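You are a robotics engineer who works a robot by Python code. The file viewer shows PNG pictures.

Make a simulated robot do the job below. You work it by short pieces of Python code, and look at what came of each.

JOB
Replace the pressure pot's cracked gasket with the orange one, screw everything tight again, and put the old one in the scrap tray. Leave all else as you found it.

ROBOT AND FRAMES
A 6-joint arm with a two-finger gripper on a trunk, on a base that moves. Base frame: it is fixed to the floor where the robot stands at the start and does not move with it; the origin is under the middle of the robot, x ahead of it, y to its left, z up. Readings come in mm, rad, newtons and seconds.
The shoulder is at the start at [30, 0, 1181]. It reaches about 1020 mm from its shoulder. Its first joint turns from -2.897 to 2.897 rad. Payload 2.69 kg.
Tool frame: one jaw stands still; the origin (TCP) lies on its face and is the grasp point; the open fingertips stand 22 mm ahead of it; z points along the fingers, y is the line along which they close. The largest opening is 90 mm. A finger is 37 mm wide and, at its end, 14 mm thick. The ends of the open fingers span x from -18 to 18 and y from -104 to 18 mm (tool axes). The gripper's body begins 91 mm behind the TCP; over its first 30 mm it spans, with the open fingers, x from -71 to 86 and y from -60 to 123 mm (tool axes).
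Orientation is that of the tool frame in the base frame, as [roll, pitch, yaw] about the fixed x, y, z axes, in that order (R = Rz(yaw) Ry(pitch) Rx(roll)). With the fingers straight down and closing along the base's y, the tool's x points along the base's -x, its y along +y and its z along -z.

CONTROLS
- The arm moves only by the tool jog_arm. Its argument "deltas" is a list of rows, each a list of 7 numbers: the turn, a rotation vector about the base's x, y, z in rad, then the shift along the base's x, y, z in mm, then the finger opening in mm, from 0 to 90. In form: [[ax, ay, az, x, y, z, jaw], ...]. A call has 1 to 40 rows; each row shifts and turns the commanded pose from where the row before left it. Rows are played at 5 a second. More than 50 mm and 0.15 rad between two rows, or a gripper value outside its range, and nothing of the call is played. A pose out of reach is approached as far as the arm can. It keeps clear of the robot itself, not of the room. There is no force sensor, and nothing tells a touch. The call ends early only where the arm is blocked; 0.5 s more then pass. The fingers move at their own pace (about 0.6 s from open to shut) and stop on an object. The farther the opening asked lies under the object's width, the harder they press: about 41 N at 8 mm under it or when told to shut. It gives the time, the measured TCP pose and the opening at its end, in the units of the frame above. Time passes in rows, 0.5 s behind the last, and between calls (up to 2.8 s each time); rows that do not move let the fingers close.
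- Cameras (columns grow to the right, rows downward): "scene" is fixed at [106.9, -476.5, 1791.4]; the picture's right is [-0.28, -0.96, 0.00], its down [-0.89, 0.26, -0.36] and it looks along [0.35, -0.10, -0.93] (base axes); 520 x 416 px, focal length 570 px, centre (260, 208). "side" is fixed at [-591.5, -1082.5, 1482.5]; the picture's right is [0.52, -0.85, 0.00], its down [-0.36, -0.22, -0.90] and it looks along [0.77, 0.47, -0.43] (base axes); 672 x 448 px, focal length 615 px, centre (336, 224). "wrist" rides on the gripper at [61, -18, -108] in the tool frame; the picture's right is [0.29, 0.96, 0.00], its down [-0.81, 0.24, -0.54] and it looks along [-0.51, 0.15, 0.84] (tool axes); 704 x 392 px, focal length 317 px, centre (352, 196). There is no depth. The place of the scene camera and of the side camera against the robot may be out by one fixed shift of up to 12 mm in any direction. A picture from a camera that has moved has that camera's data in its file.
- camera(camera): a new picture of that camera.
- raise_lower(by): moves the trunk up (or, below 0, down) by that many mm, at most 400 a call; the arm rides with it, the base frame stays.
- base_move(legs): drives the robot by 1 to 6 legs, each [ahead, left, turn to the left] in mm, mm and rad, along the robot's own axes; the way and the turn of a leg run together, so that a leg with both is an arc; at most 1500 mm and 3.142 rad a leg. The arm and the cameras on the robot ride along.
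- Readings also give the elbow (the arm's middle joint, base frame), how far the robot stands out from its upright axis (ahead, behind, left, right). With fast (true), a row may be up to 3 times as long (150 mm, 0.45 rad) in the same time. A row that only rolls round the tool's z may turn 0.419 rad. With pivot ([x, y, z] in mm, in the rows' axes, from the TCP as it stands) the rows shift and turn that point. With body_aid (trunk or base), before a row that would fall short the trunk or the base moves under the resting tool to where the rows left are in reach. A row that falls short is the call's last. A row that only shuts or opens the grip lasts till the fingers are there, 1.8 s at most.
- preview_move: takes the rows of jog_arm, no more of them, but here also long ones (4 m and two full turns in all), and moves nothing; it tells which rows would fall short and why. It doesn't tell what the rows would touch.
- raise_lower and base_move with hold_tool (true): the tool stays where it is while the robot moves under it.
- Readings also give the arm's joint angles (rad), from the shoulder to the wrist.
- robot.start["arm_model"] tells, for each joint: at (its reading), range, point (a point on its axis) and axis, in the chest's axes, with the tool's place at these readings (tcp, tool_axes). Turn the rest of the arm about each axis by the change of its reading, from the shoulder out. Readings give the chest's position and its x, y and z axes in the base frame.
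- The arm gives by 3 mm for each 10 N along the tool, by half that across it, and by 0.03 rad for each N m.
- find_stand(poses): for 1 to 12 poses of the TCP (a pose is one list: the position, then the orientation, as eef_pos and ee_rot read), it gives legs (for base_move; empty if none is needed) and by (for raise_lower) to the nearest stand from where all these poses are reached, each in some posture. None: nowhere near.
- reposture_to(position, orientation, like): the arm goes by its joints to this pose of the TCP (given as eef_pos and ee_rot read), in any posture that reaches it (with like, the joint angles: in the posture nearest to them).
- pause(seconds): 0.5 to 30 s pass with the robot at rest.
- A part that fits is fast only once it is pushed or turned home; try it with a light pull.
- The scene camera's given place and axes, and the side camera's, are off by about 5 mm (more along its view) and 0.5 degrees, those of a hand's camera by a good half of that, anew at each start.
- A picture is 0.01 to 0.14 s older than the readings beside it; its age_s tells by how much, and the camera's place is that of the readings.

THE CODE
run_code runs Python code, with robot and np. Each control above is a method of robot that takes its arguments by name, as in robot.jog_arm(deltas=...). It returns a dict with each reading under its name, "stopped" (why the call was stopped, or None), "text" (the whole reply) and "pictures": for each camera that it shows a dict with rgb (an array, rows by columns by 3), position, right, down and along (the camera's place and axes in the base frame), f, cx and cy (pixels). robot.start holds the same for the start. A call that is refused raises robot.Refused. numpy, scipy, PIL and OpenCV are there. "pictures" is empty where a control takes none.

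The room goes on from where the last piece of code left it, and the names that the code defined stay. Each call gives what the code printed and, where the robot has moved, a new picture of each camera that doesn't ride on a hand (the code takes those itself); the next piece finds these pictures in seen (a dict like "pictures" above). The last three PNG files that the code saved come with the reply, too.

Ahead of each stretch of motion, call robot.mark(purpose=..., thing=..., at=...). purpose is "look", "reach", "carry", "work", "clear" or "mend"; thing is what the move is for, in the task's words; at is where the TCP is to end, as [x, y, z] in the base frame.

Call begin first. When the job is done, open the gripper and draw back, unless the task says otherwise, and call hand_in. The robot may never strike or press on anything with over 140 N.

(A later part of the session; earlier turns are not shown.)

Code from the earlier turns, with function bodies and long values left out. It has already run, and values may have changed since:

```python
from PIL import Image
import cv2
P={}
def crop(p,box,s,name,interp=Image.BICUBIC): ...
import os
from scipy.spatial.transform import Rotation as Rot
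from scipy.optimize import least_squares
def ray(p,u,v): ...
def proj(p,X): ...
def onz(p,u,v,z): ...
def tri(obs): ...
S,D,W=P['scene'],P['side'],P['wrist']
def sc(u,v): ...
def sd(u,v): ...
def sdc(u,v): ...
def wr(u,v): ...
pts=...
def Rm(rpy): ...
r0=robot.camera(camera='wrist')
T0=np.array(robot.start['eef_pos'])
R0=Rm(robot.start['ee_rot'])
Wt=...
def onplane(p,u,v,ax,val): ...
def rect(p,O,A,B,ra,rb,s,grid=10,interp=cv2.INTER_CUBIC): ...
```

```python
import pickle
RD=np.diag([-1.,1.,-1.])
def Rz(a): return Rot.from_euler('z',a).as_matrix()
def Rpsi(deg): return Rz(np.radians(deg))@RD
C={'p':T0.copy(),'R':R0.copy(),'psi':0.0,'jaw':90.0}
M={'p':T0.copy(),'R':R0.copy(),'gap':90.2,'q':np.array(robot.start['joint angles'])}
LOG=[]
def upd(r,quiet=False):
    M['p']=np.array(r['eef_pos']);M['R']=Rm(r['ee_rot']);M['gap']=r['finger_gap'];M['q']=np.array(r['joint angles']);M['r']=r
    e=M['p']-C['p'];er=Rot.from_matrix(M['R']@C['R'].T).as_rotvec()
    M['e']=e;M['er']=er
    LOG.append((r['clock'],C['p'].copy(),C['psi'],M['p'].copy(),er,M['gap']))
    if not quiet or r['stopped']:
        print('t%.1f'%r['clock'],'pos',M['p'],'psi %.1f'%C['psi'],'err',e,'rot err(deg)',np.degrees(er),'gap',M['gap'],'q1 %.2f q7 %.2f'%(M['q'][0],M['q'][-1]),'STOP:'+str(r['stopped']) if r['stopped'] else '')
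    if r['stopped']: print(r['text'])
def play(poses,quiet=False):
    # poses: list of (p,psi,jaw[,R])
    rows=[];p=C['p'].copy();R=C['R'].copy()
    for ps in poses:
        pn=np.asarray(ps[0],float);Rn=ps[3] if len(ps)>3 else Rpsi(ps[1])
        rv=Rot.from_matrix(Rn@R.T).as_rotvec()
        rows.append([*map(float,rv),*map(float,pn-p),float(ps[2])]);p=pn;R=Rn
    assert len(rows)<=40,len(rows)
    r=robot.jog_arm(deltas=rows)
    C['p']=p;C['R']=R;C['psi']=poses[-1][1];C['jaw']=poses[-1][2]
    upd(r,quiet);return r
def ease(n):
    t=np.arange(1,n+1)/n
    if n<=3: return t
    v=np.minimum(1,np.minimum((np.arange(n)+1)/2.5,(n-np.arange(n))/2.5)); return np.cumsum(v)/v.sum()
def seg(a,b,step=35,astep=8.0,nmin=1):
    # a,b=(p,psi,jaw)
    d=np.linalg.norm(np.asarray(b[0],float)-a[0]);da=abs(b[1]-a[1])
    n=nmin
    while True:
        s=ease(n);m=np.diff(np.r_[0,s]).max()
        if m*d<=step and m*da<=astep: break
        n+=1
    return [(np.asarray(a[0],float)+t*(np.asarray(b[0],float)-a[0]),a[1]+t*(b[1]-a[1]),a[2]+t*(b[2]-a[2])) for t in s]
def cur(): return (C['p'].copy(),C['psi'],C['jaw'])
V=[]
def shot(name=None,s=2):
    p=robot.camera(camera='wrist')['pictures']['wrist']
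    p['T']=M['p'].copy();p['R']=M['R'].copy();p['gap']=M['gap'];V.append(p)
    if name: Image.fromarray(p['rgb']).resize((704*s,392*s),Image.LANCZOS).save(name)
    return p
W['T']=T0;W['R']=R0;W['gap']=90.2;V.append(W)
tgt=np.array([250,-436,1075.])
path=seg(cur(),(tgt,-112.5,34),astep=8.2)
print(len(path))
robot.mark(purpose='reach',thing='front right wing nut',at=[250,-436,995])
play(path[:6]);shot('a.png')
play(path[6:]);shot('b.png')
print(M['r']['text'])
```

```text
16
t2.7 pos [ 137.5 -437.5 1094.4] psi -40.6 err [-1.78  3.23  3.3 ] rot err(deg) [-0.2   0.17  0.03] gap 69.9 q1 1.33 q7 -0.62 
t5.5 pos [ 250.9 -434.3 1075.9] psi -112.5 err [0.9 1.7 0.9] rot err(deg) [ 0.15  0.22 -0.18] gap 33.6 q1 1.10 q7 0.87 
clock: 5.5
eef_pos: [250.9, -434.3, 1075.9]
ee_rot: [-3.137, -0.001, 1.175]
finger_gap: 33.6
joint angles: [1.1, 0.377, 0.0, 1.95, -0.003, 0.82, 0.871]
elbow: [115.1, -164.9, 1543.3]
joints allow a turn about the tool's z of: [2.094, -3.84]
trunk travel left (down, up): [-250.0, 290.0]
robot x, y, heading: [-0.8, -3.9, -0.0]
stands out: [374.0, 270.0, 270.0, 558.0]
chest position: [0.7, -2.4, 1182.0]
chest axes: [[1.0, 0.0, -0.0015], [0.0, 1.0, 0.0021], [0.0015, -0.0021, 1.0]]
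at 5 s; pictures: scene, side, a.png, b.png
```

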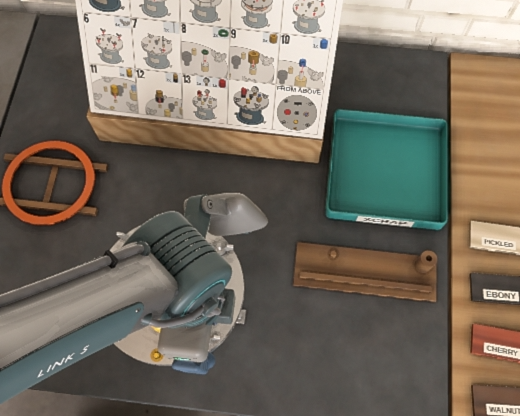

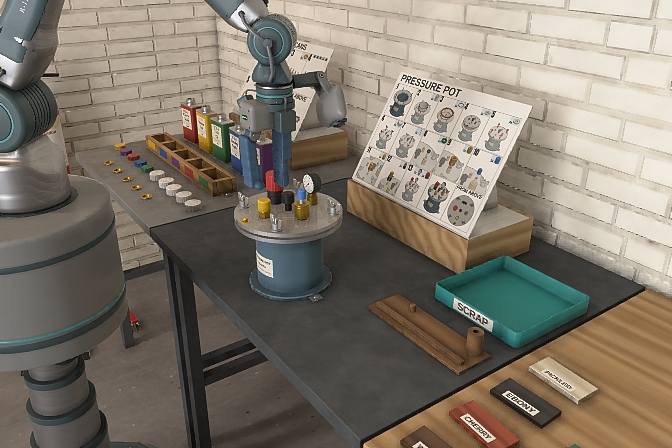

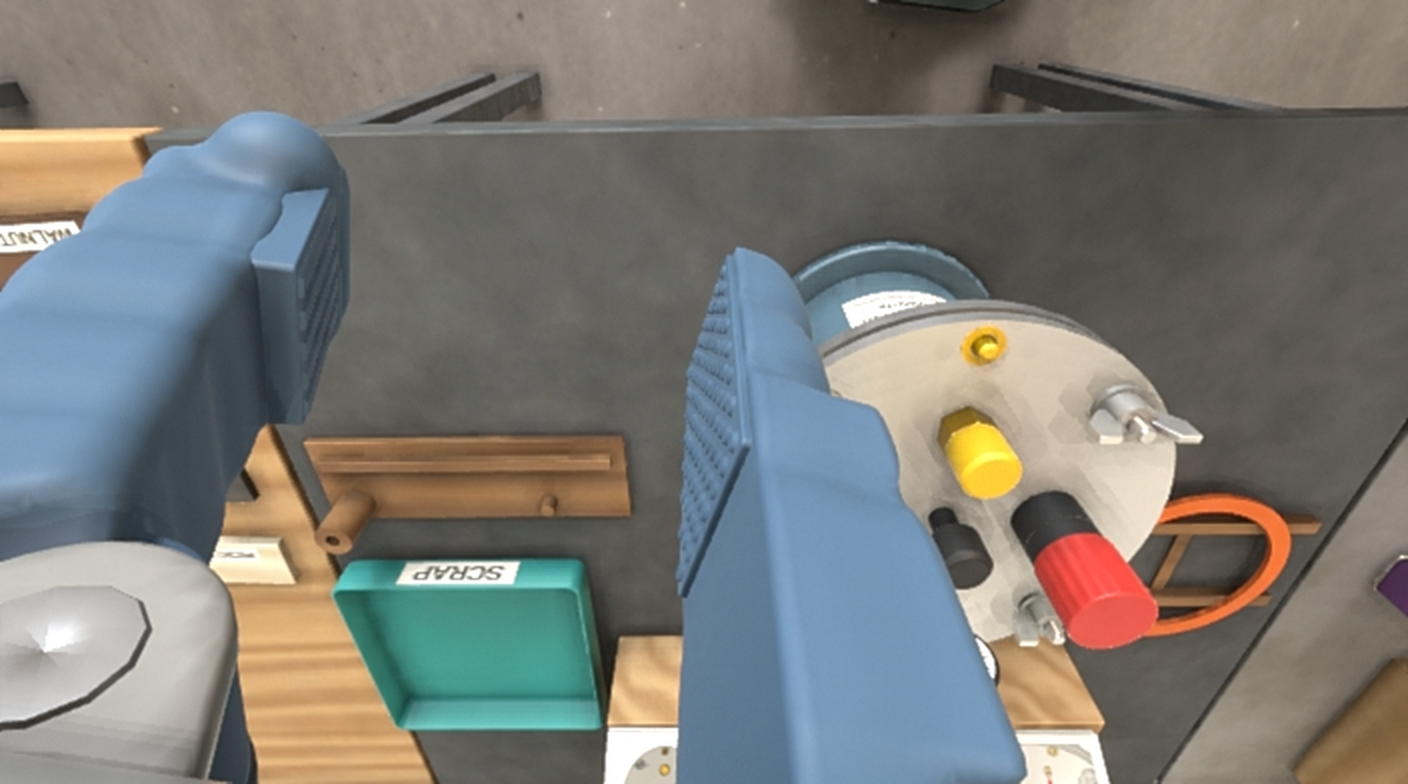

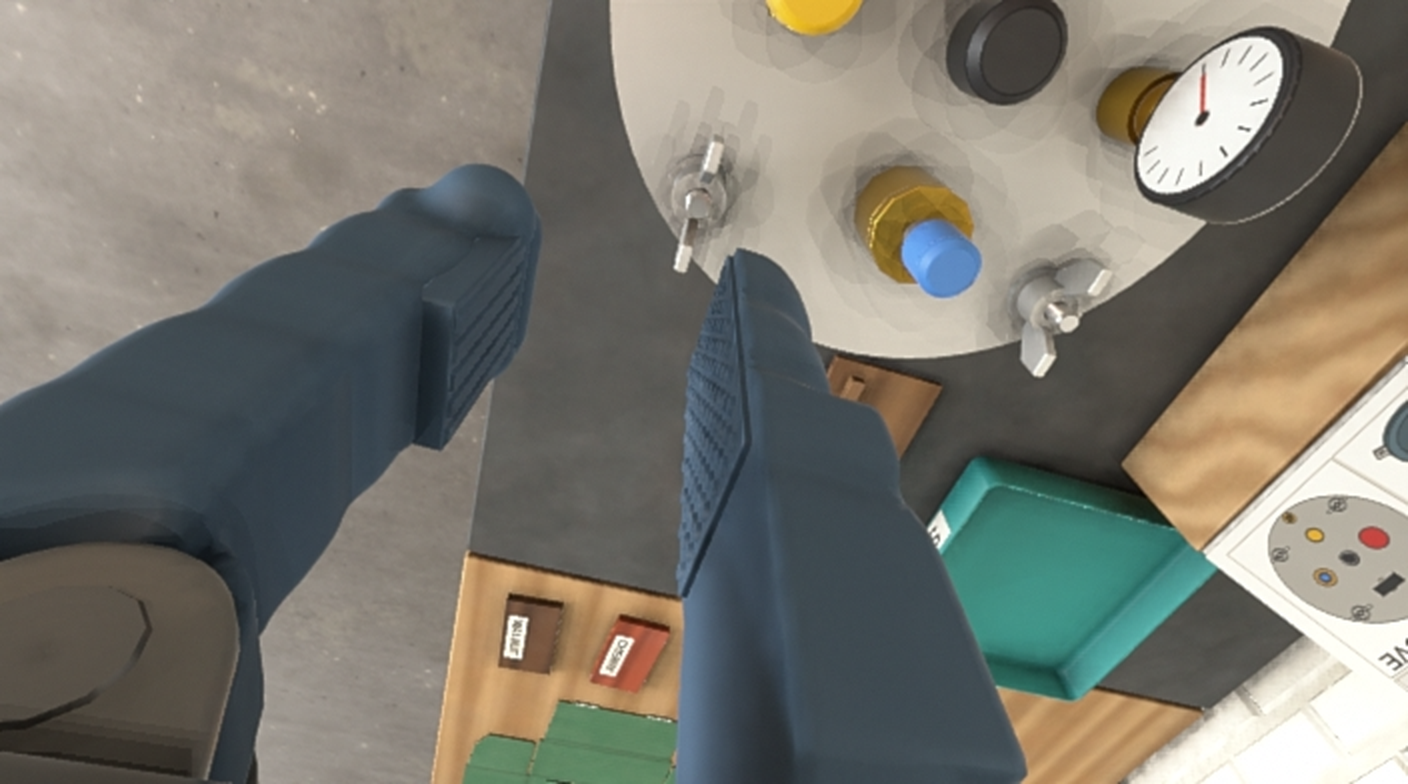

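```python
def toolpose(p):
    Rc=np.stack([p['right'],p['down'],p['along']],1);Rt=np.stack([Wt['right'],Wt['down'],Wt['along']],1)
    U,_,Vt=np.linalg.svd(Rc@np.linalg.inv(Rt));R=U@Vt
    return p['position']-R@Wt['position'],R
for p in V:
    T,R=toolpose(p);print(T,p['T'],np.degrees(Rot.from_matrix(R@p['R'].T).as_rotvec()),p['position'],p['age_s'])
def zoom(p,cs,h=30,s=8,name='a.png',cols=3,marks=None):
    tiles=[]
    for (u,v) in cs:
        u=int(round(u));v=int(round(v))
        im=Image.fromarray(p['rgb']).crop((u-h,v-h,u+h,v+h)).resize((2*h*s,2*h*s),Image.BICUBIC)
        a=np.array(im)
        for g in range(int(np.ceil((u-h)/10)*10),u+h,10):
            x=(g-u+h)*s;cv2.line(a,(x,0),(x,8),(255,0,0),1);cv2.putText(a,str(g),(x-10,20),0,0.4,(255,0,0),1)
        for g in range(int(np.ceil((v-h)/10)*10),v+h,10):
            y=(g-v+h)*s;cv2.line(a,(0,y),(8,y),(255,0,0),1);cv2.putText(a,str(g),(10,y+4),0,0.4,(255,0,0),1)
        if marks is not None:
            for m in marks:
                cv2.circle(a,(int(round((m[0]-u+h)*s)),int(round((m[1]-v+h)*s))),1,(0,255,0),-1)
        tiles.append(a)
    while len(tiles)%cols: tiles.append(np.zeros_like(tiles[0]))
    im=np.vstack([np.hstack(tiles[i:i+cols]) for i in range(0,len(tiles),cols)])
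    if name: Image.fromarray(im).save(name)
    return im
zoom(V[2],[(350,100),(530,160),(470,125),(500,30),(600,60),(660,275)],h=40,s=7,name='a.png')
zoom(V[1],[(570,210),(492,175),(492,230),(480,280),(520,310),(550,305)],h=40,s=7,name='b.png')
zoom(V[0],[(315,265),(247,328),(287,325),(327,330),(300,365),(285,200)],h=40,s=7,name='c.png')
```

```text
[  76.7 -443.4 1100.2] [  76.7 -443.4 1100.2] [ 0.  0. -0.] [  16.9 -462.2 1208.7] 0.084
[ 137.65 -436.5  1092.58] [ 137.5 -437.5 1094.4] [ 0.18 -0.19 -0.08] [  80.2 -411.5 1201.1] 0.078
[ 250.72 -433.95 1075.77] [ 250.9 -434.3 1075.9] [0.04 0.03 0.01] [ 257.2 -372.  1184.5] 0.079
at 5 s; pictures: a.png, b.png, c.png
```

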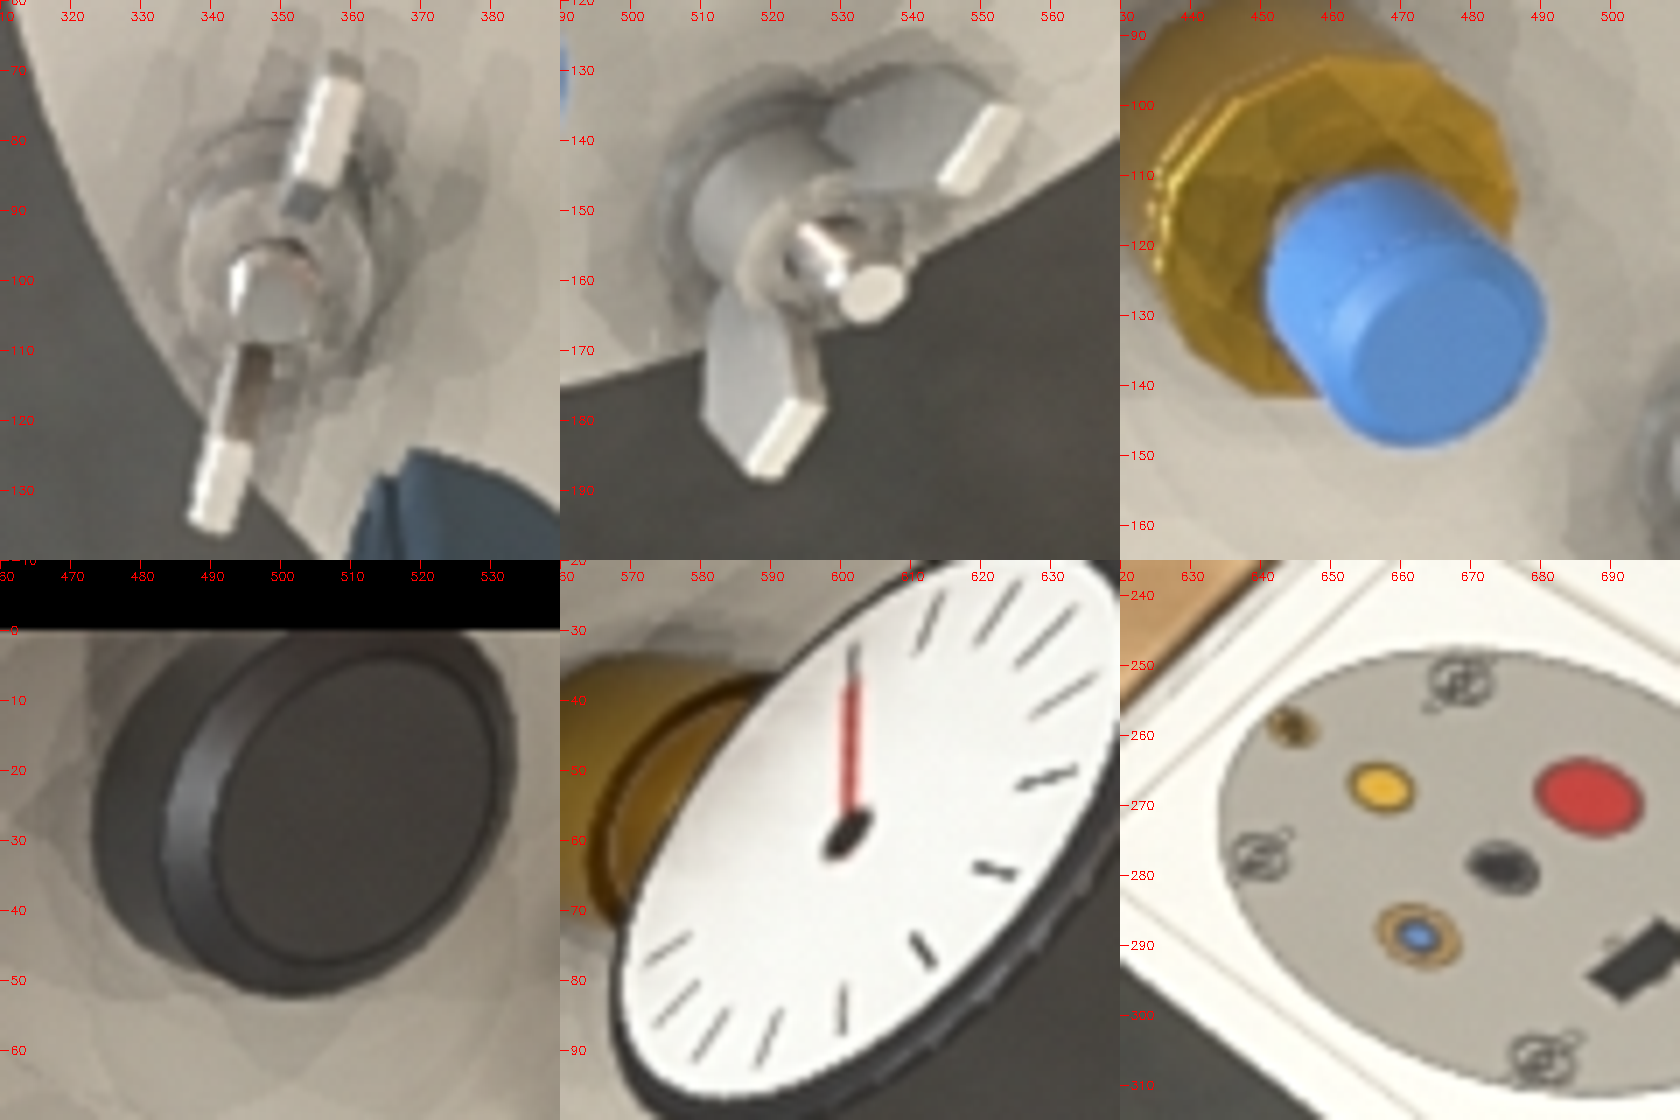

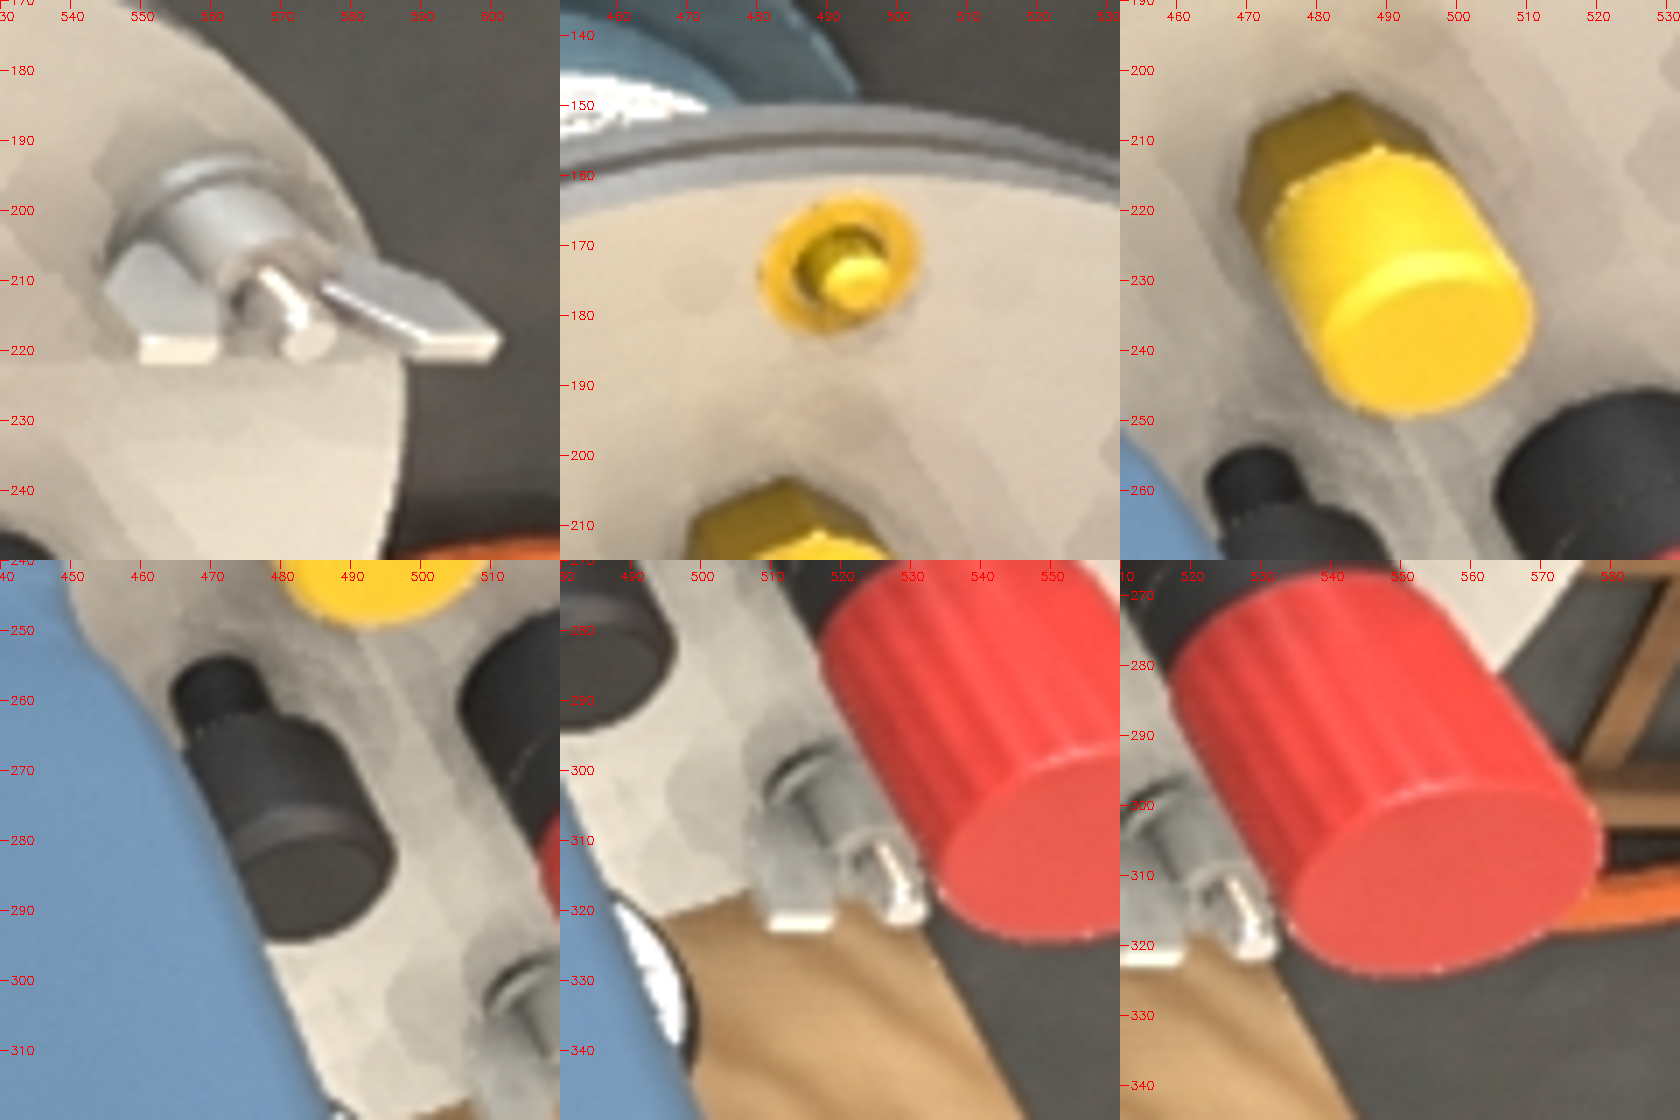

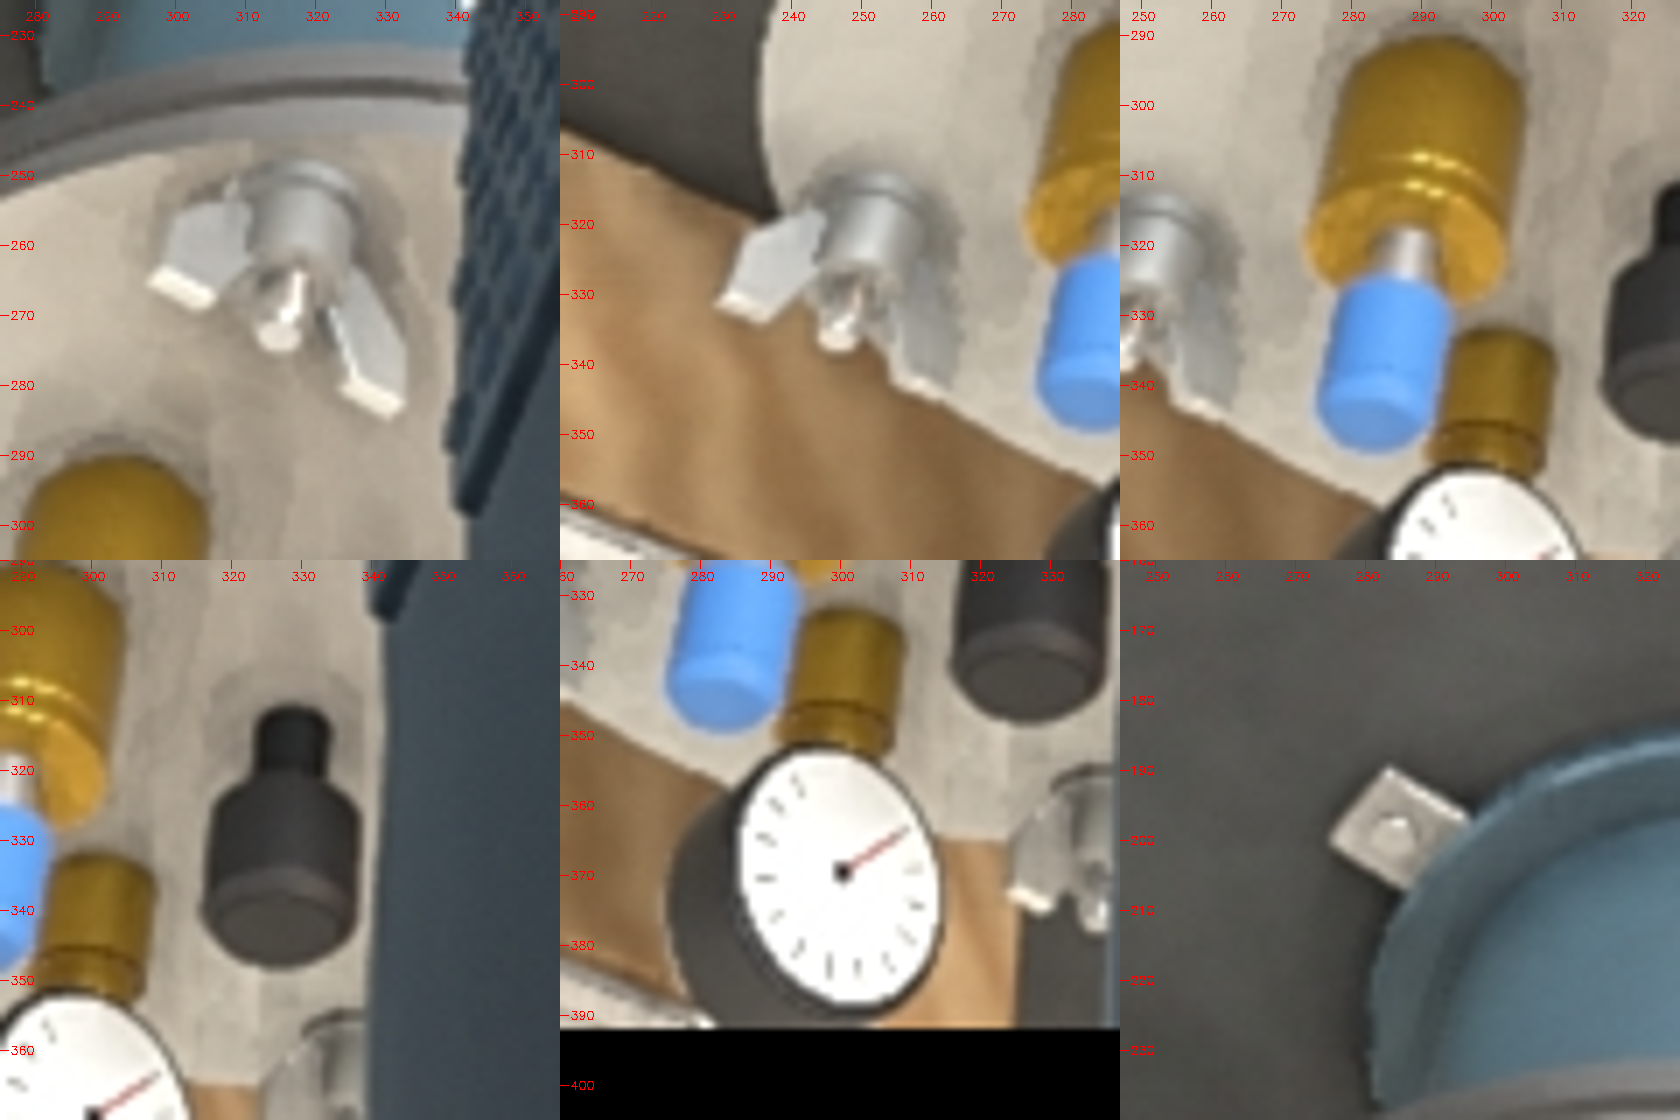

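```python
OBS=[]
def ob(cam,**k):
    for n,uv in k.items(): OBS.append((cam,n,np.array(uv[:2],float),uv[2] if len(uv)>2 else 0.5))
ob(2,sFR=(349.6,104.3),FRa=(356.6,78.3),FRb=(341.4,129.3),sBR=(534.6,161.9),BRa=(550,141.1),BRb=(522.4,182.6),blue=(475.9,136),knob=(510.9,25.6),hub=(601,59.3),h1=(471,192.5,1))
ob(1,sFL=(574,218.9),FLb=(555.4,220),FLa=(595.4,219.7),pin=(494.4,175.6),yel=(495.7,239.6),knob=(484.7,287),sBL=(529,320),BLb=(514.3,321.7),red=(556.4,311.3),h1=(316,257.5,1),h2=(312,218,1),h3=(152,219,1),tube=(166.5,270.5,1),peg=(273.5,254.5,1))
ob(0,sFR=(314.9,273.3),FRb=(301.1,266),FRa=(328.1,281.7),sBR=(246.4,336.6),BRb=(233.6,332),BRa=(258.1,343),blue=(283.1,345.4),knob=(326.6,343.1),hub=(300.4,369.6),sBL=(336.4,376.7),BLb=(327.3,373.4),clamp=(284,198.9),h1=(568/3,684/3,1),h2=(636/3,584/3,1),peg=(449/3,610/3,1))
nm={'blue top':'blue','knob top':'knob','red top':'red','stud FR':'sFR','stud BR':'sBR','stud FL':'sFL','stud BL':'sBL','pin':'pin','tube holder top':'tube','peg top':'peg','holder c1':'h1','holder c2':'h2','holder c3':'h3','clamp':'clamp','tray c1':'t1','tray c2':'t2','tray c3':'t3','tray c4':'t4','table corner':'tc'}
for k,o in pts.items():
    if k in nm:
        for p,u,v in o:
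            if p is S: ob('S',**{nm[k]:(u,v,0.9)})
            if p is D: ob('D',**{nm[k]:(u,v,0.9)})
ob('S',yel=(478/3,963/3,0.9),FLa=(297/3,968/3,1),FLb=(371/3,978/3,1))
def adj(p,x):
    Rr=Rot.from_rotvec(x[3:6]).as_matrix();q=dict(p)
    q['position']=p['position']+x[:3]
    for k in('right','down','along'): q[k]=Rr@p[k]
    return q
def wcam(p,x,dx=None):
    if 'TP' not in p: p['TP']=toolpose(p)
    T,R=p['TP'];w=adj(Wt,x);q=dict(p)
    q['position']=T+R@w['position']
    for k in('right','down','along'): q[k]=R@w[k]
    if dx is not None: q=adj(q,dx)
    return q
CAL={'w':np.zeros(6),'S':np.zeros(6),'D':np.zeros(6)};PT={}
def bundle(extra=None,verbose=True):
    names=sorted({o[1] for o in OBS});names=[n for n in names if sum(o[1]==n for o in OBS)>=2]
    vs=sorted({o[0] for o in OBS if not isinstance(o[0],str)})
    def cams(x):
        c={'S':adj(S,x[6:12]),'D':adj(D,x[12:18])}
        for j,i in enumerate(vs): c[i]=wcam(V[i],x[:6],x[18+6*j:24+6*j])
        return c
    n0=18+6*len(vs)
    x0=np.r_[CAL['w'],CAL['S'],CAL['D'],np.zeros(6*len(vs))];c=cams(x0)
    x0=np.r_[x0,np.concatenate([tri([(c[o[0]],*o[2]) for o in OBS if o[1]==n])[0] for n in names])]
    sig=np.r_[[2]*3,[0.004]*3,[8]*3,[0.007]*3,[8]*3,[0.007]*3,([0.3]*3+[0.0012]*3)*len(vs)]
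    ob_=[o for o in OBS if o[1] in names]
    def f(x):
        c=cams(x);X=dict(zip(names,x[n0:].reshape(-1,3)))
        r=[(proj(c[o[0]],X[o[1]])-o[2])/o[3] for o in ob_]
        return np.concatenate(r+[x[:n0]/sig]+([extra(X,x)] if extra else []))
    s=least_squares(f,x0,loss='soft_l1',f_scale=2,x_scale=np.r_[sig,np.ones(len(x0)-n0)])
    x=s.x;CAL['w'],CAL['S'],CAL['D']=x[:6],x[6:12],x[12:18]
    PT.update(dict(zip(names,x[n0:].reshape(-1,3))))
    cov=np.linalg.inv(s.jac.T@s.jac);sd_=np.sqrt(np.diag(cov))
    if verbose:
        for k,i in(('w',0),('S',6),('D',12)): print(k,CAL[k][:3],np.degrees(CAL[k][3:]),'sd',sd_[i:i+3],np.degrees(sd_[i+3:i+6]))
        for j,n in enumerate(names): print(n,PT[n],sd_[n0+3*j:n0+3*j+3])
        r=f(x)[:2*len(ob_)].reshape(-1,2);print('rms',np.sqrt((r**2).mean()))
        for o,e in zip(ob_,r):
            if np.abs(e).max()>2: print('out',o[0],o[1],e*o[3])
    return s
def ex(X,x):
    z=np.array([X[n][2] for n in('sFR','sBR','sFL','sBL')])
    c=sum(X[n] for n in('sFR','sBR','sFL','sBL'))/4
    a=X['sFR']-c;b=X['sBR']-c
    return np.r_[(z-z.mean())/0.1,(X['sFR']+X['sBL']-2*c)[:2]/0.1,(np.array([-a[1],a[0]])-b[:2])/0.1,(X['sBR']+X['sFL']-2*c)[:2]/0.1,(X['knob']-c)[:2]/0.4]
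s=bundle(ex)
```

```text
w [-1.23  0.79 -0.26] [ 0.05  0.01 -0.17] sd [1.18 0.76 1.94] [0.12 0.11 0.2 ]
S [1.7  2.39 0.02] [ 0.47 -0.09 -0.21] sd [3.83 3.97 4.63] [0.25 0.25 0.23]
D [-0.03  3.45 -4.6 ] [-0.09  0.13 -0.04] sd [5.75 5.74 5.61] [0.21 0.25 0.23]
BLb [ 413.7  -374.21  990.34] [6.8  1.71 4.83]
BRa [ 377.2  -466.33  988.18] [1.67 1.   2.81]
BRb [ 364.63 -496.2   988.43] [1.56 0.96 2.77]
FLa [ 310.43 -289.88  985.28] [2.34 2.05 3.38]
FLb [ 295.12 -321.66  987.45] [2.27 1.75 3.43]
FRa [ 254.55 -414.1   988.55] [0.79 0.82 2.69]
FRb [ 241.75 -444.47  988.29] [0.7  0.67 2.67]
blue [ 315.34 -442.07 1024.59] [1.14 0.83 2.53]
clamp [ 296.24 -484.38  806.25] [1.92 1.02 4.19]
h1 [ 397.38 -620.75  804.26] [2.05 1.55 3.92]
h2 [ 323.39 -589.59  803.28] [1.88 1.34 4.01]
h3 [ 225.2  -819.42  803.58] [1.71 2.45 3.81]
hub [ 379.91 -413.01 1009.42] [1.74 1.09 2.75]
knob [ 335.62 -393.82 1000.68] [1.29 1.06 2.64]
peg [ 355.   -673.24  817.65] [2.06 1.72 3.83]
pin [ 246.22 -355.36  967.34] [1.64 1.37 3.45]
red [ 357.25 -346.22 1026.5 ] [2.21 1.51 2.78]
sBL [ 422.58 -359.12  987.14] [1.91 1.44 2.67]
sBR [ 370.66 -481.19  987.14] [1.49 0.87 2.67]
sFL [ 300.5  -307.18  987.14] [1.19 1.55 2.67]
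sFR [ 248.59 -429.26  987.14] [0.71 0.74 2.67]
t1 [ 625.78 -771.42  829.73] [4.45 2.74 4.9 ]
t2 [ 432.5  -686.61  829.49] [2.9  2.06 4.36]
t3 [ 348.74 -881.55  833.11] [2.73 2.84 4.17]
t4 [ 539.21 -964.47  833.98] [4.1  3.54 4.63]
tc [  702.93 -1052.15   796.79] [5.67 4.37 5.44]
tube [ 293.13 -821.01  849.43] [1.88 2.45 3.58]
yel [ 285.49 -373.19  998.46] [2.04 1.25 3.24]
rms 0.41385575142506936
at 5 s; pictures: none, as the robot has not moved
```

```python
def wc(i): return wcam(V[i],CAL['w'])
PC=sum(PT[n] for n in('sFR','sBR','sFL','sBL'))/4
U=PT['sBR']-PT['sFR'];U[2]=0;U/=np.linalg.norm(U);VV=np.array([-U[1],U[0],0]);Z=np.array([0,0,1.])
print(PC,U,np.degrees(np.arctan2(U[1],U[0])),np.linalg.norm(PT['sFR']-PC))
def xy(p): return np.array([p[0],p[1],0.])
ims=[rect(wc(i),xy(PT[n])+960*Z,VV,-Z,(-30,30),(-35,15),12,grid=5) for i,n in((0,'sFR'),(1,'sFL'),(2,'sBR'),(0,'sBR'))]
Image.fromarray(np.vstack([np.hstack(ims[:2]),np.hstack(ims[2:])])).save('a.png')
def tcam(p):
    w=adj(Wt,CAL['w']);w['rgb']=p['rgb'];return w
Image.fromarray(np.hstack([rect(tcam(V[i]),[17,0,0],[0,1,0],[0,0,1],(-110,30),(-100,40),6) for i in(1,2)])).save('b.png')
Image.fromarray(np.hstack([rect(wc(i),xy(PC)+960*Z,-VV,-U,(-130,130),(-130,130),3.2,grid=20) for i in(1,2)])).save('c.png')
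```

```text
[ 335.58 -394.19  987.14] [ 0.92 -0.39  0.  ] -23.043394610451056 93.80138175598002
at 5 s; pictures: a.png, b.png, c.png
```

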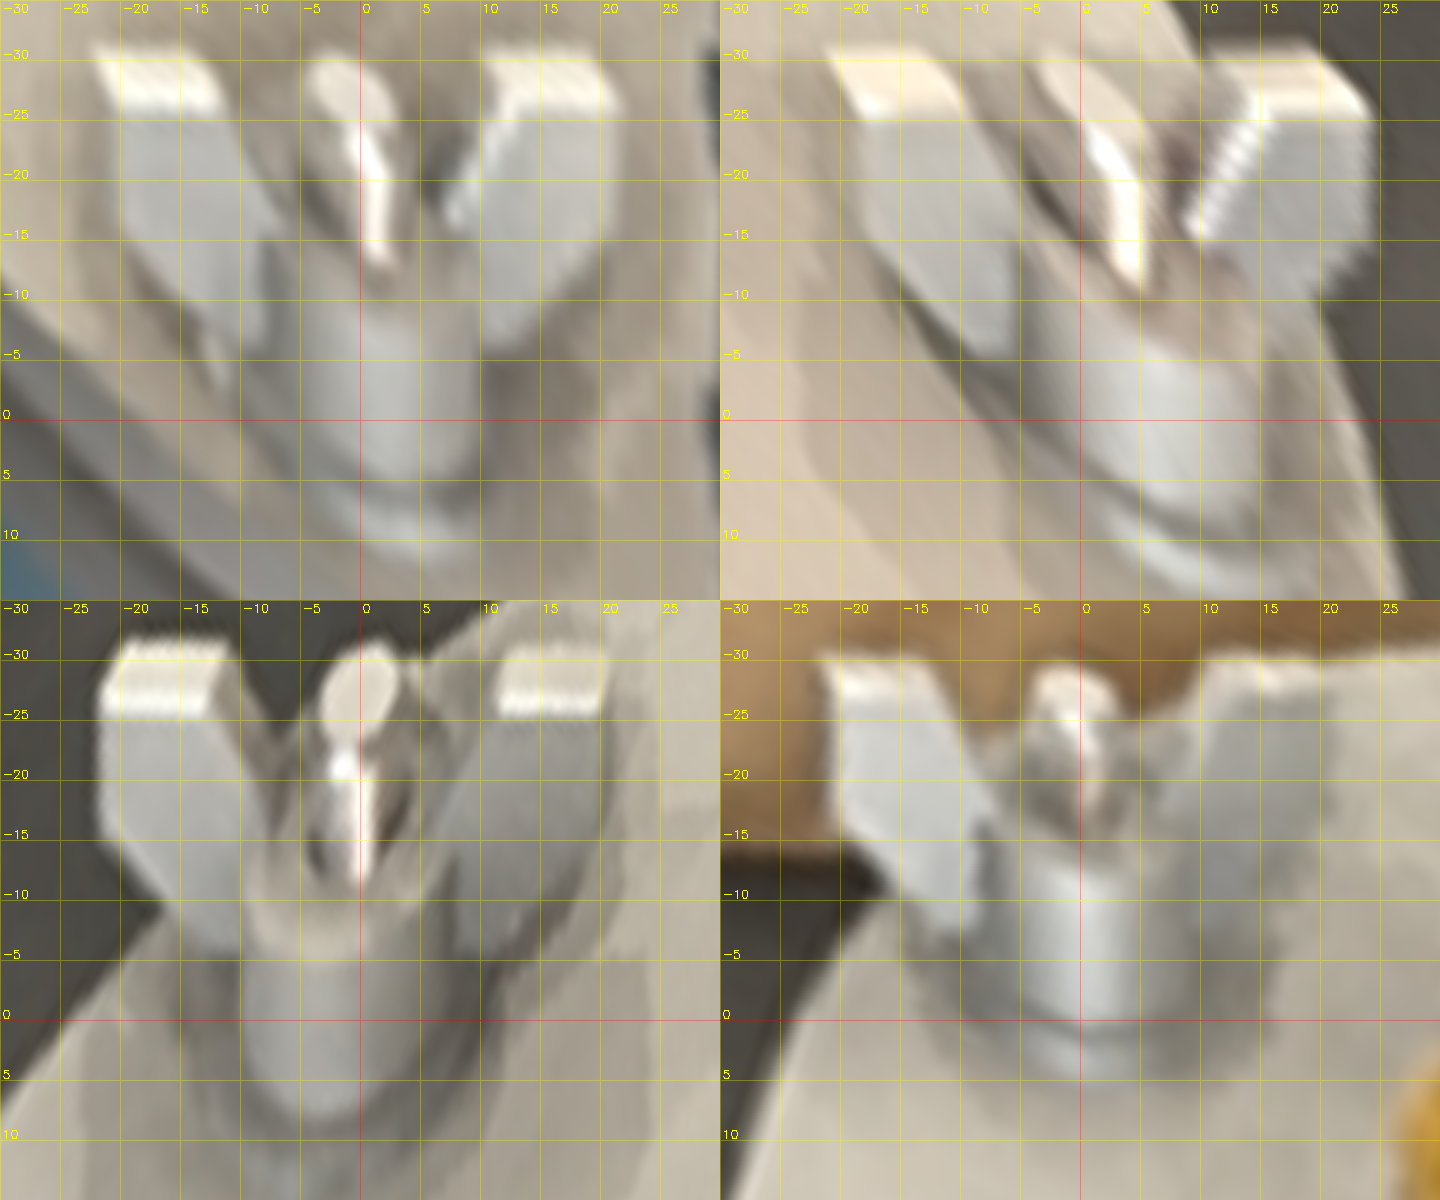

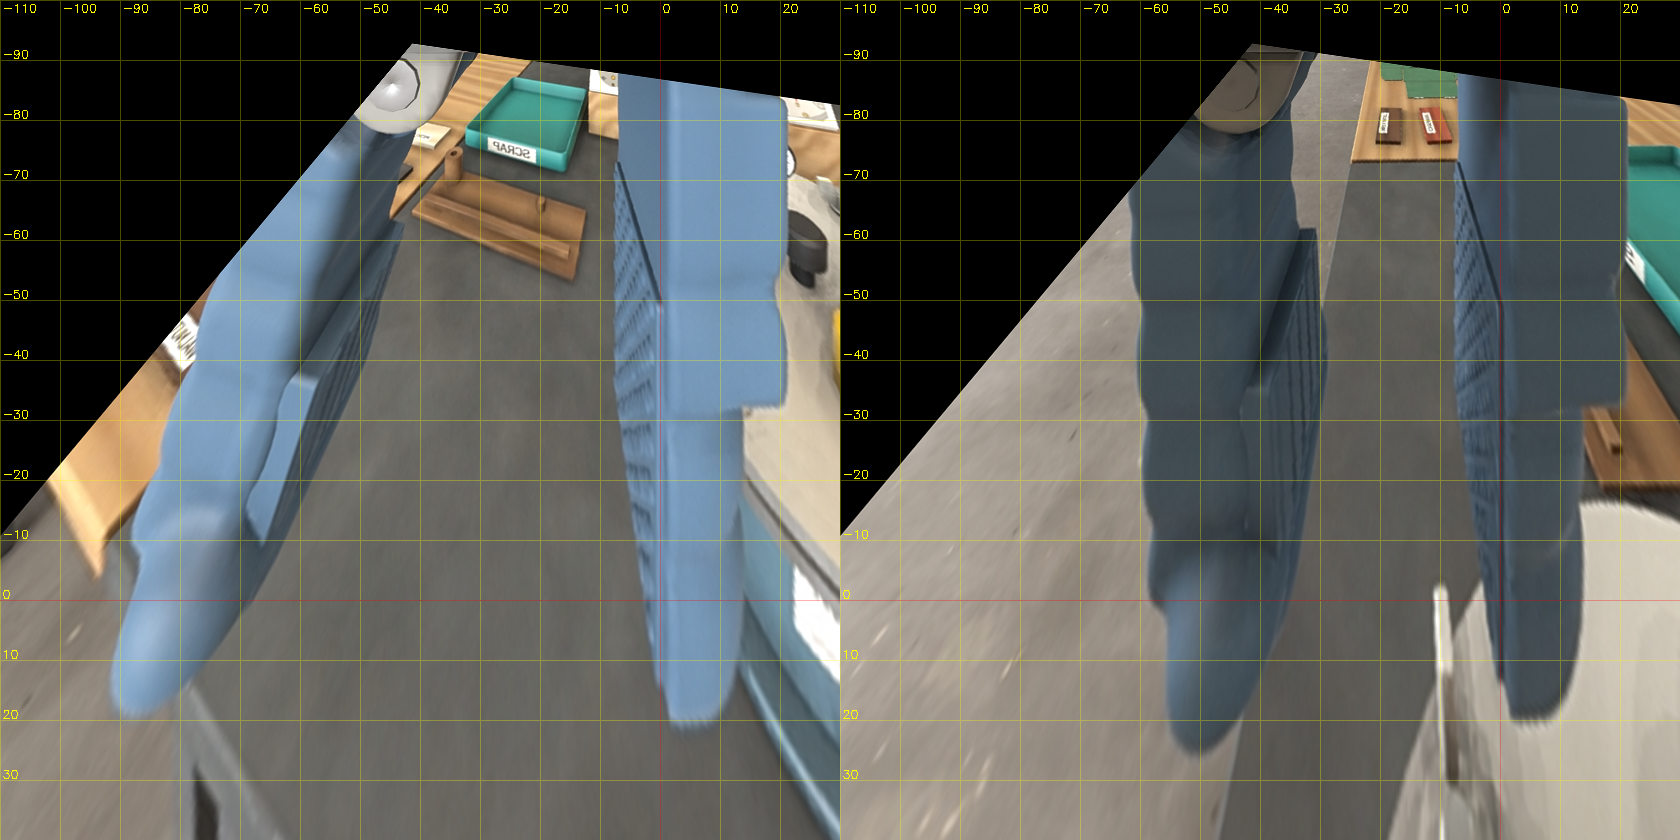

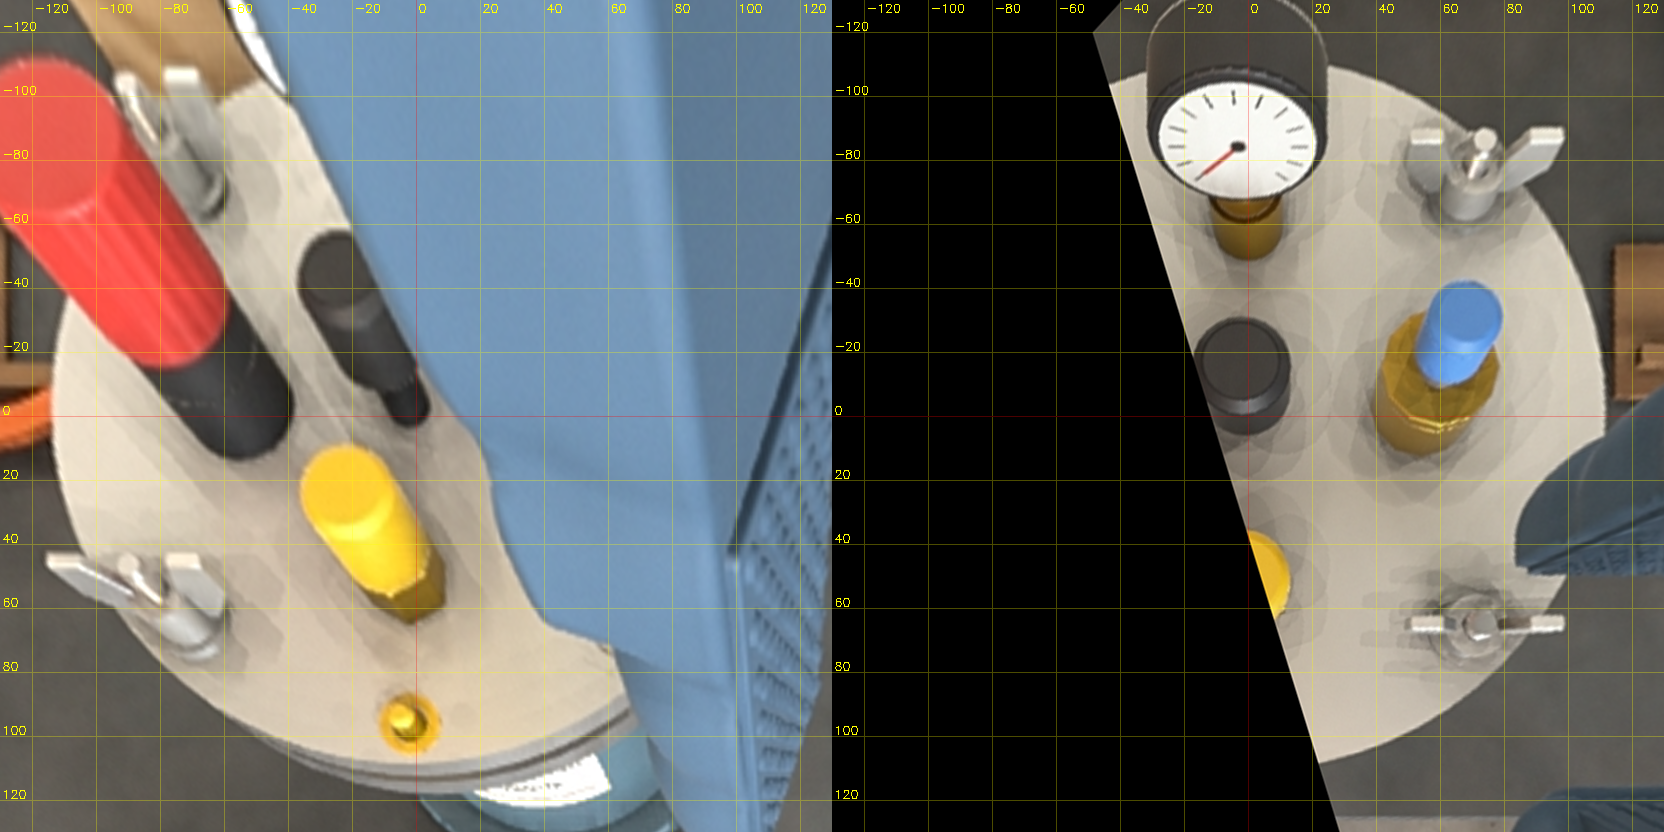

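```python
crop(seen['side'],(225,85,355,235),9,'a.png',Image.LANCZOS)
a=V[2]['rgb'].astype(float)/255
a=(np.clip(a*2.2,0,1)**0.9*255).astype(np.uint8)
crop(a,(150,60,430,320),5,'b.png',Image.BICUBIC)
crop(V[1]['rgb'],(40,40,220,240),6,'c.png',Image.BICUBIC)
```

```text
at 5 s; pictures: a.png, b.png, c.png
```

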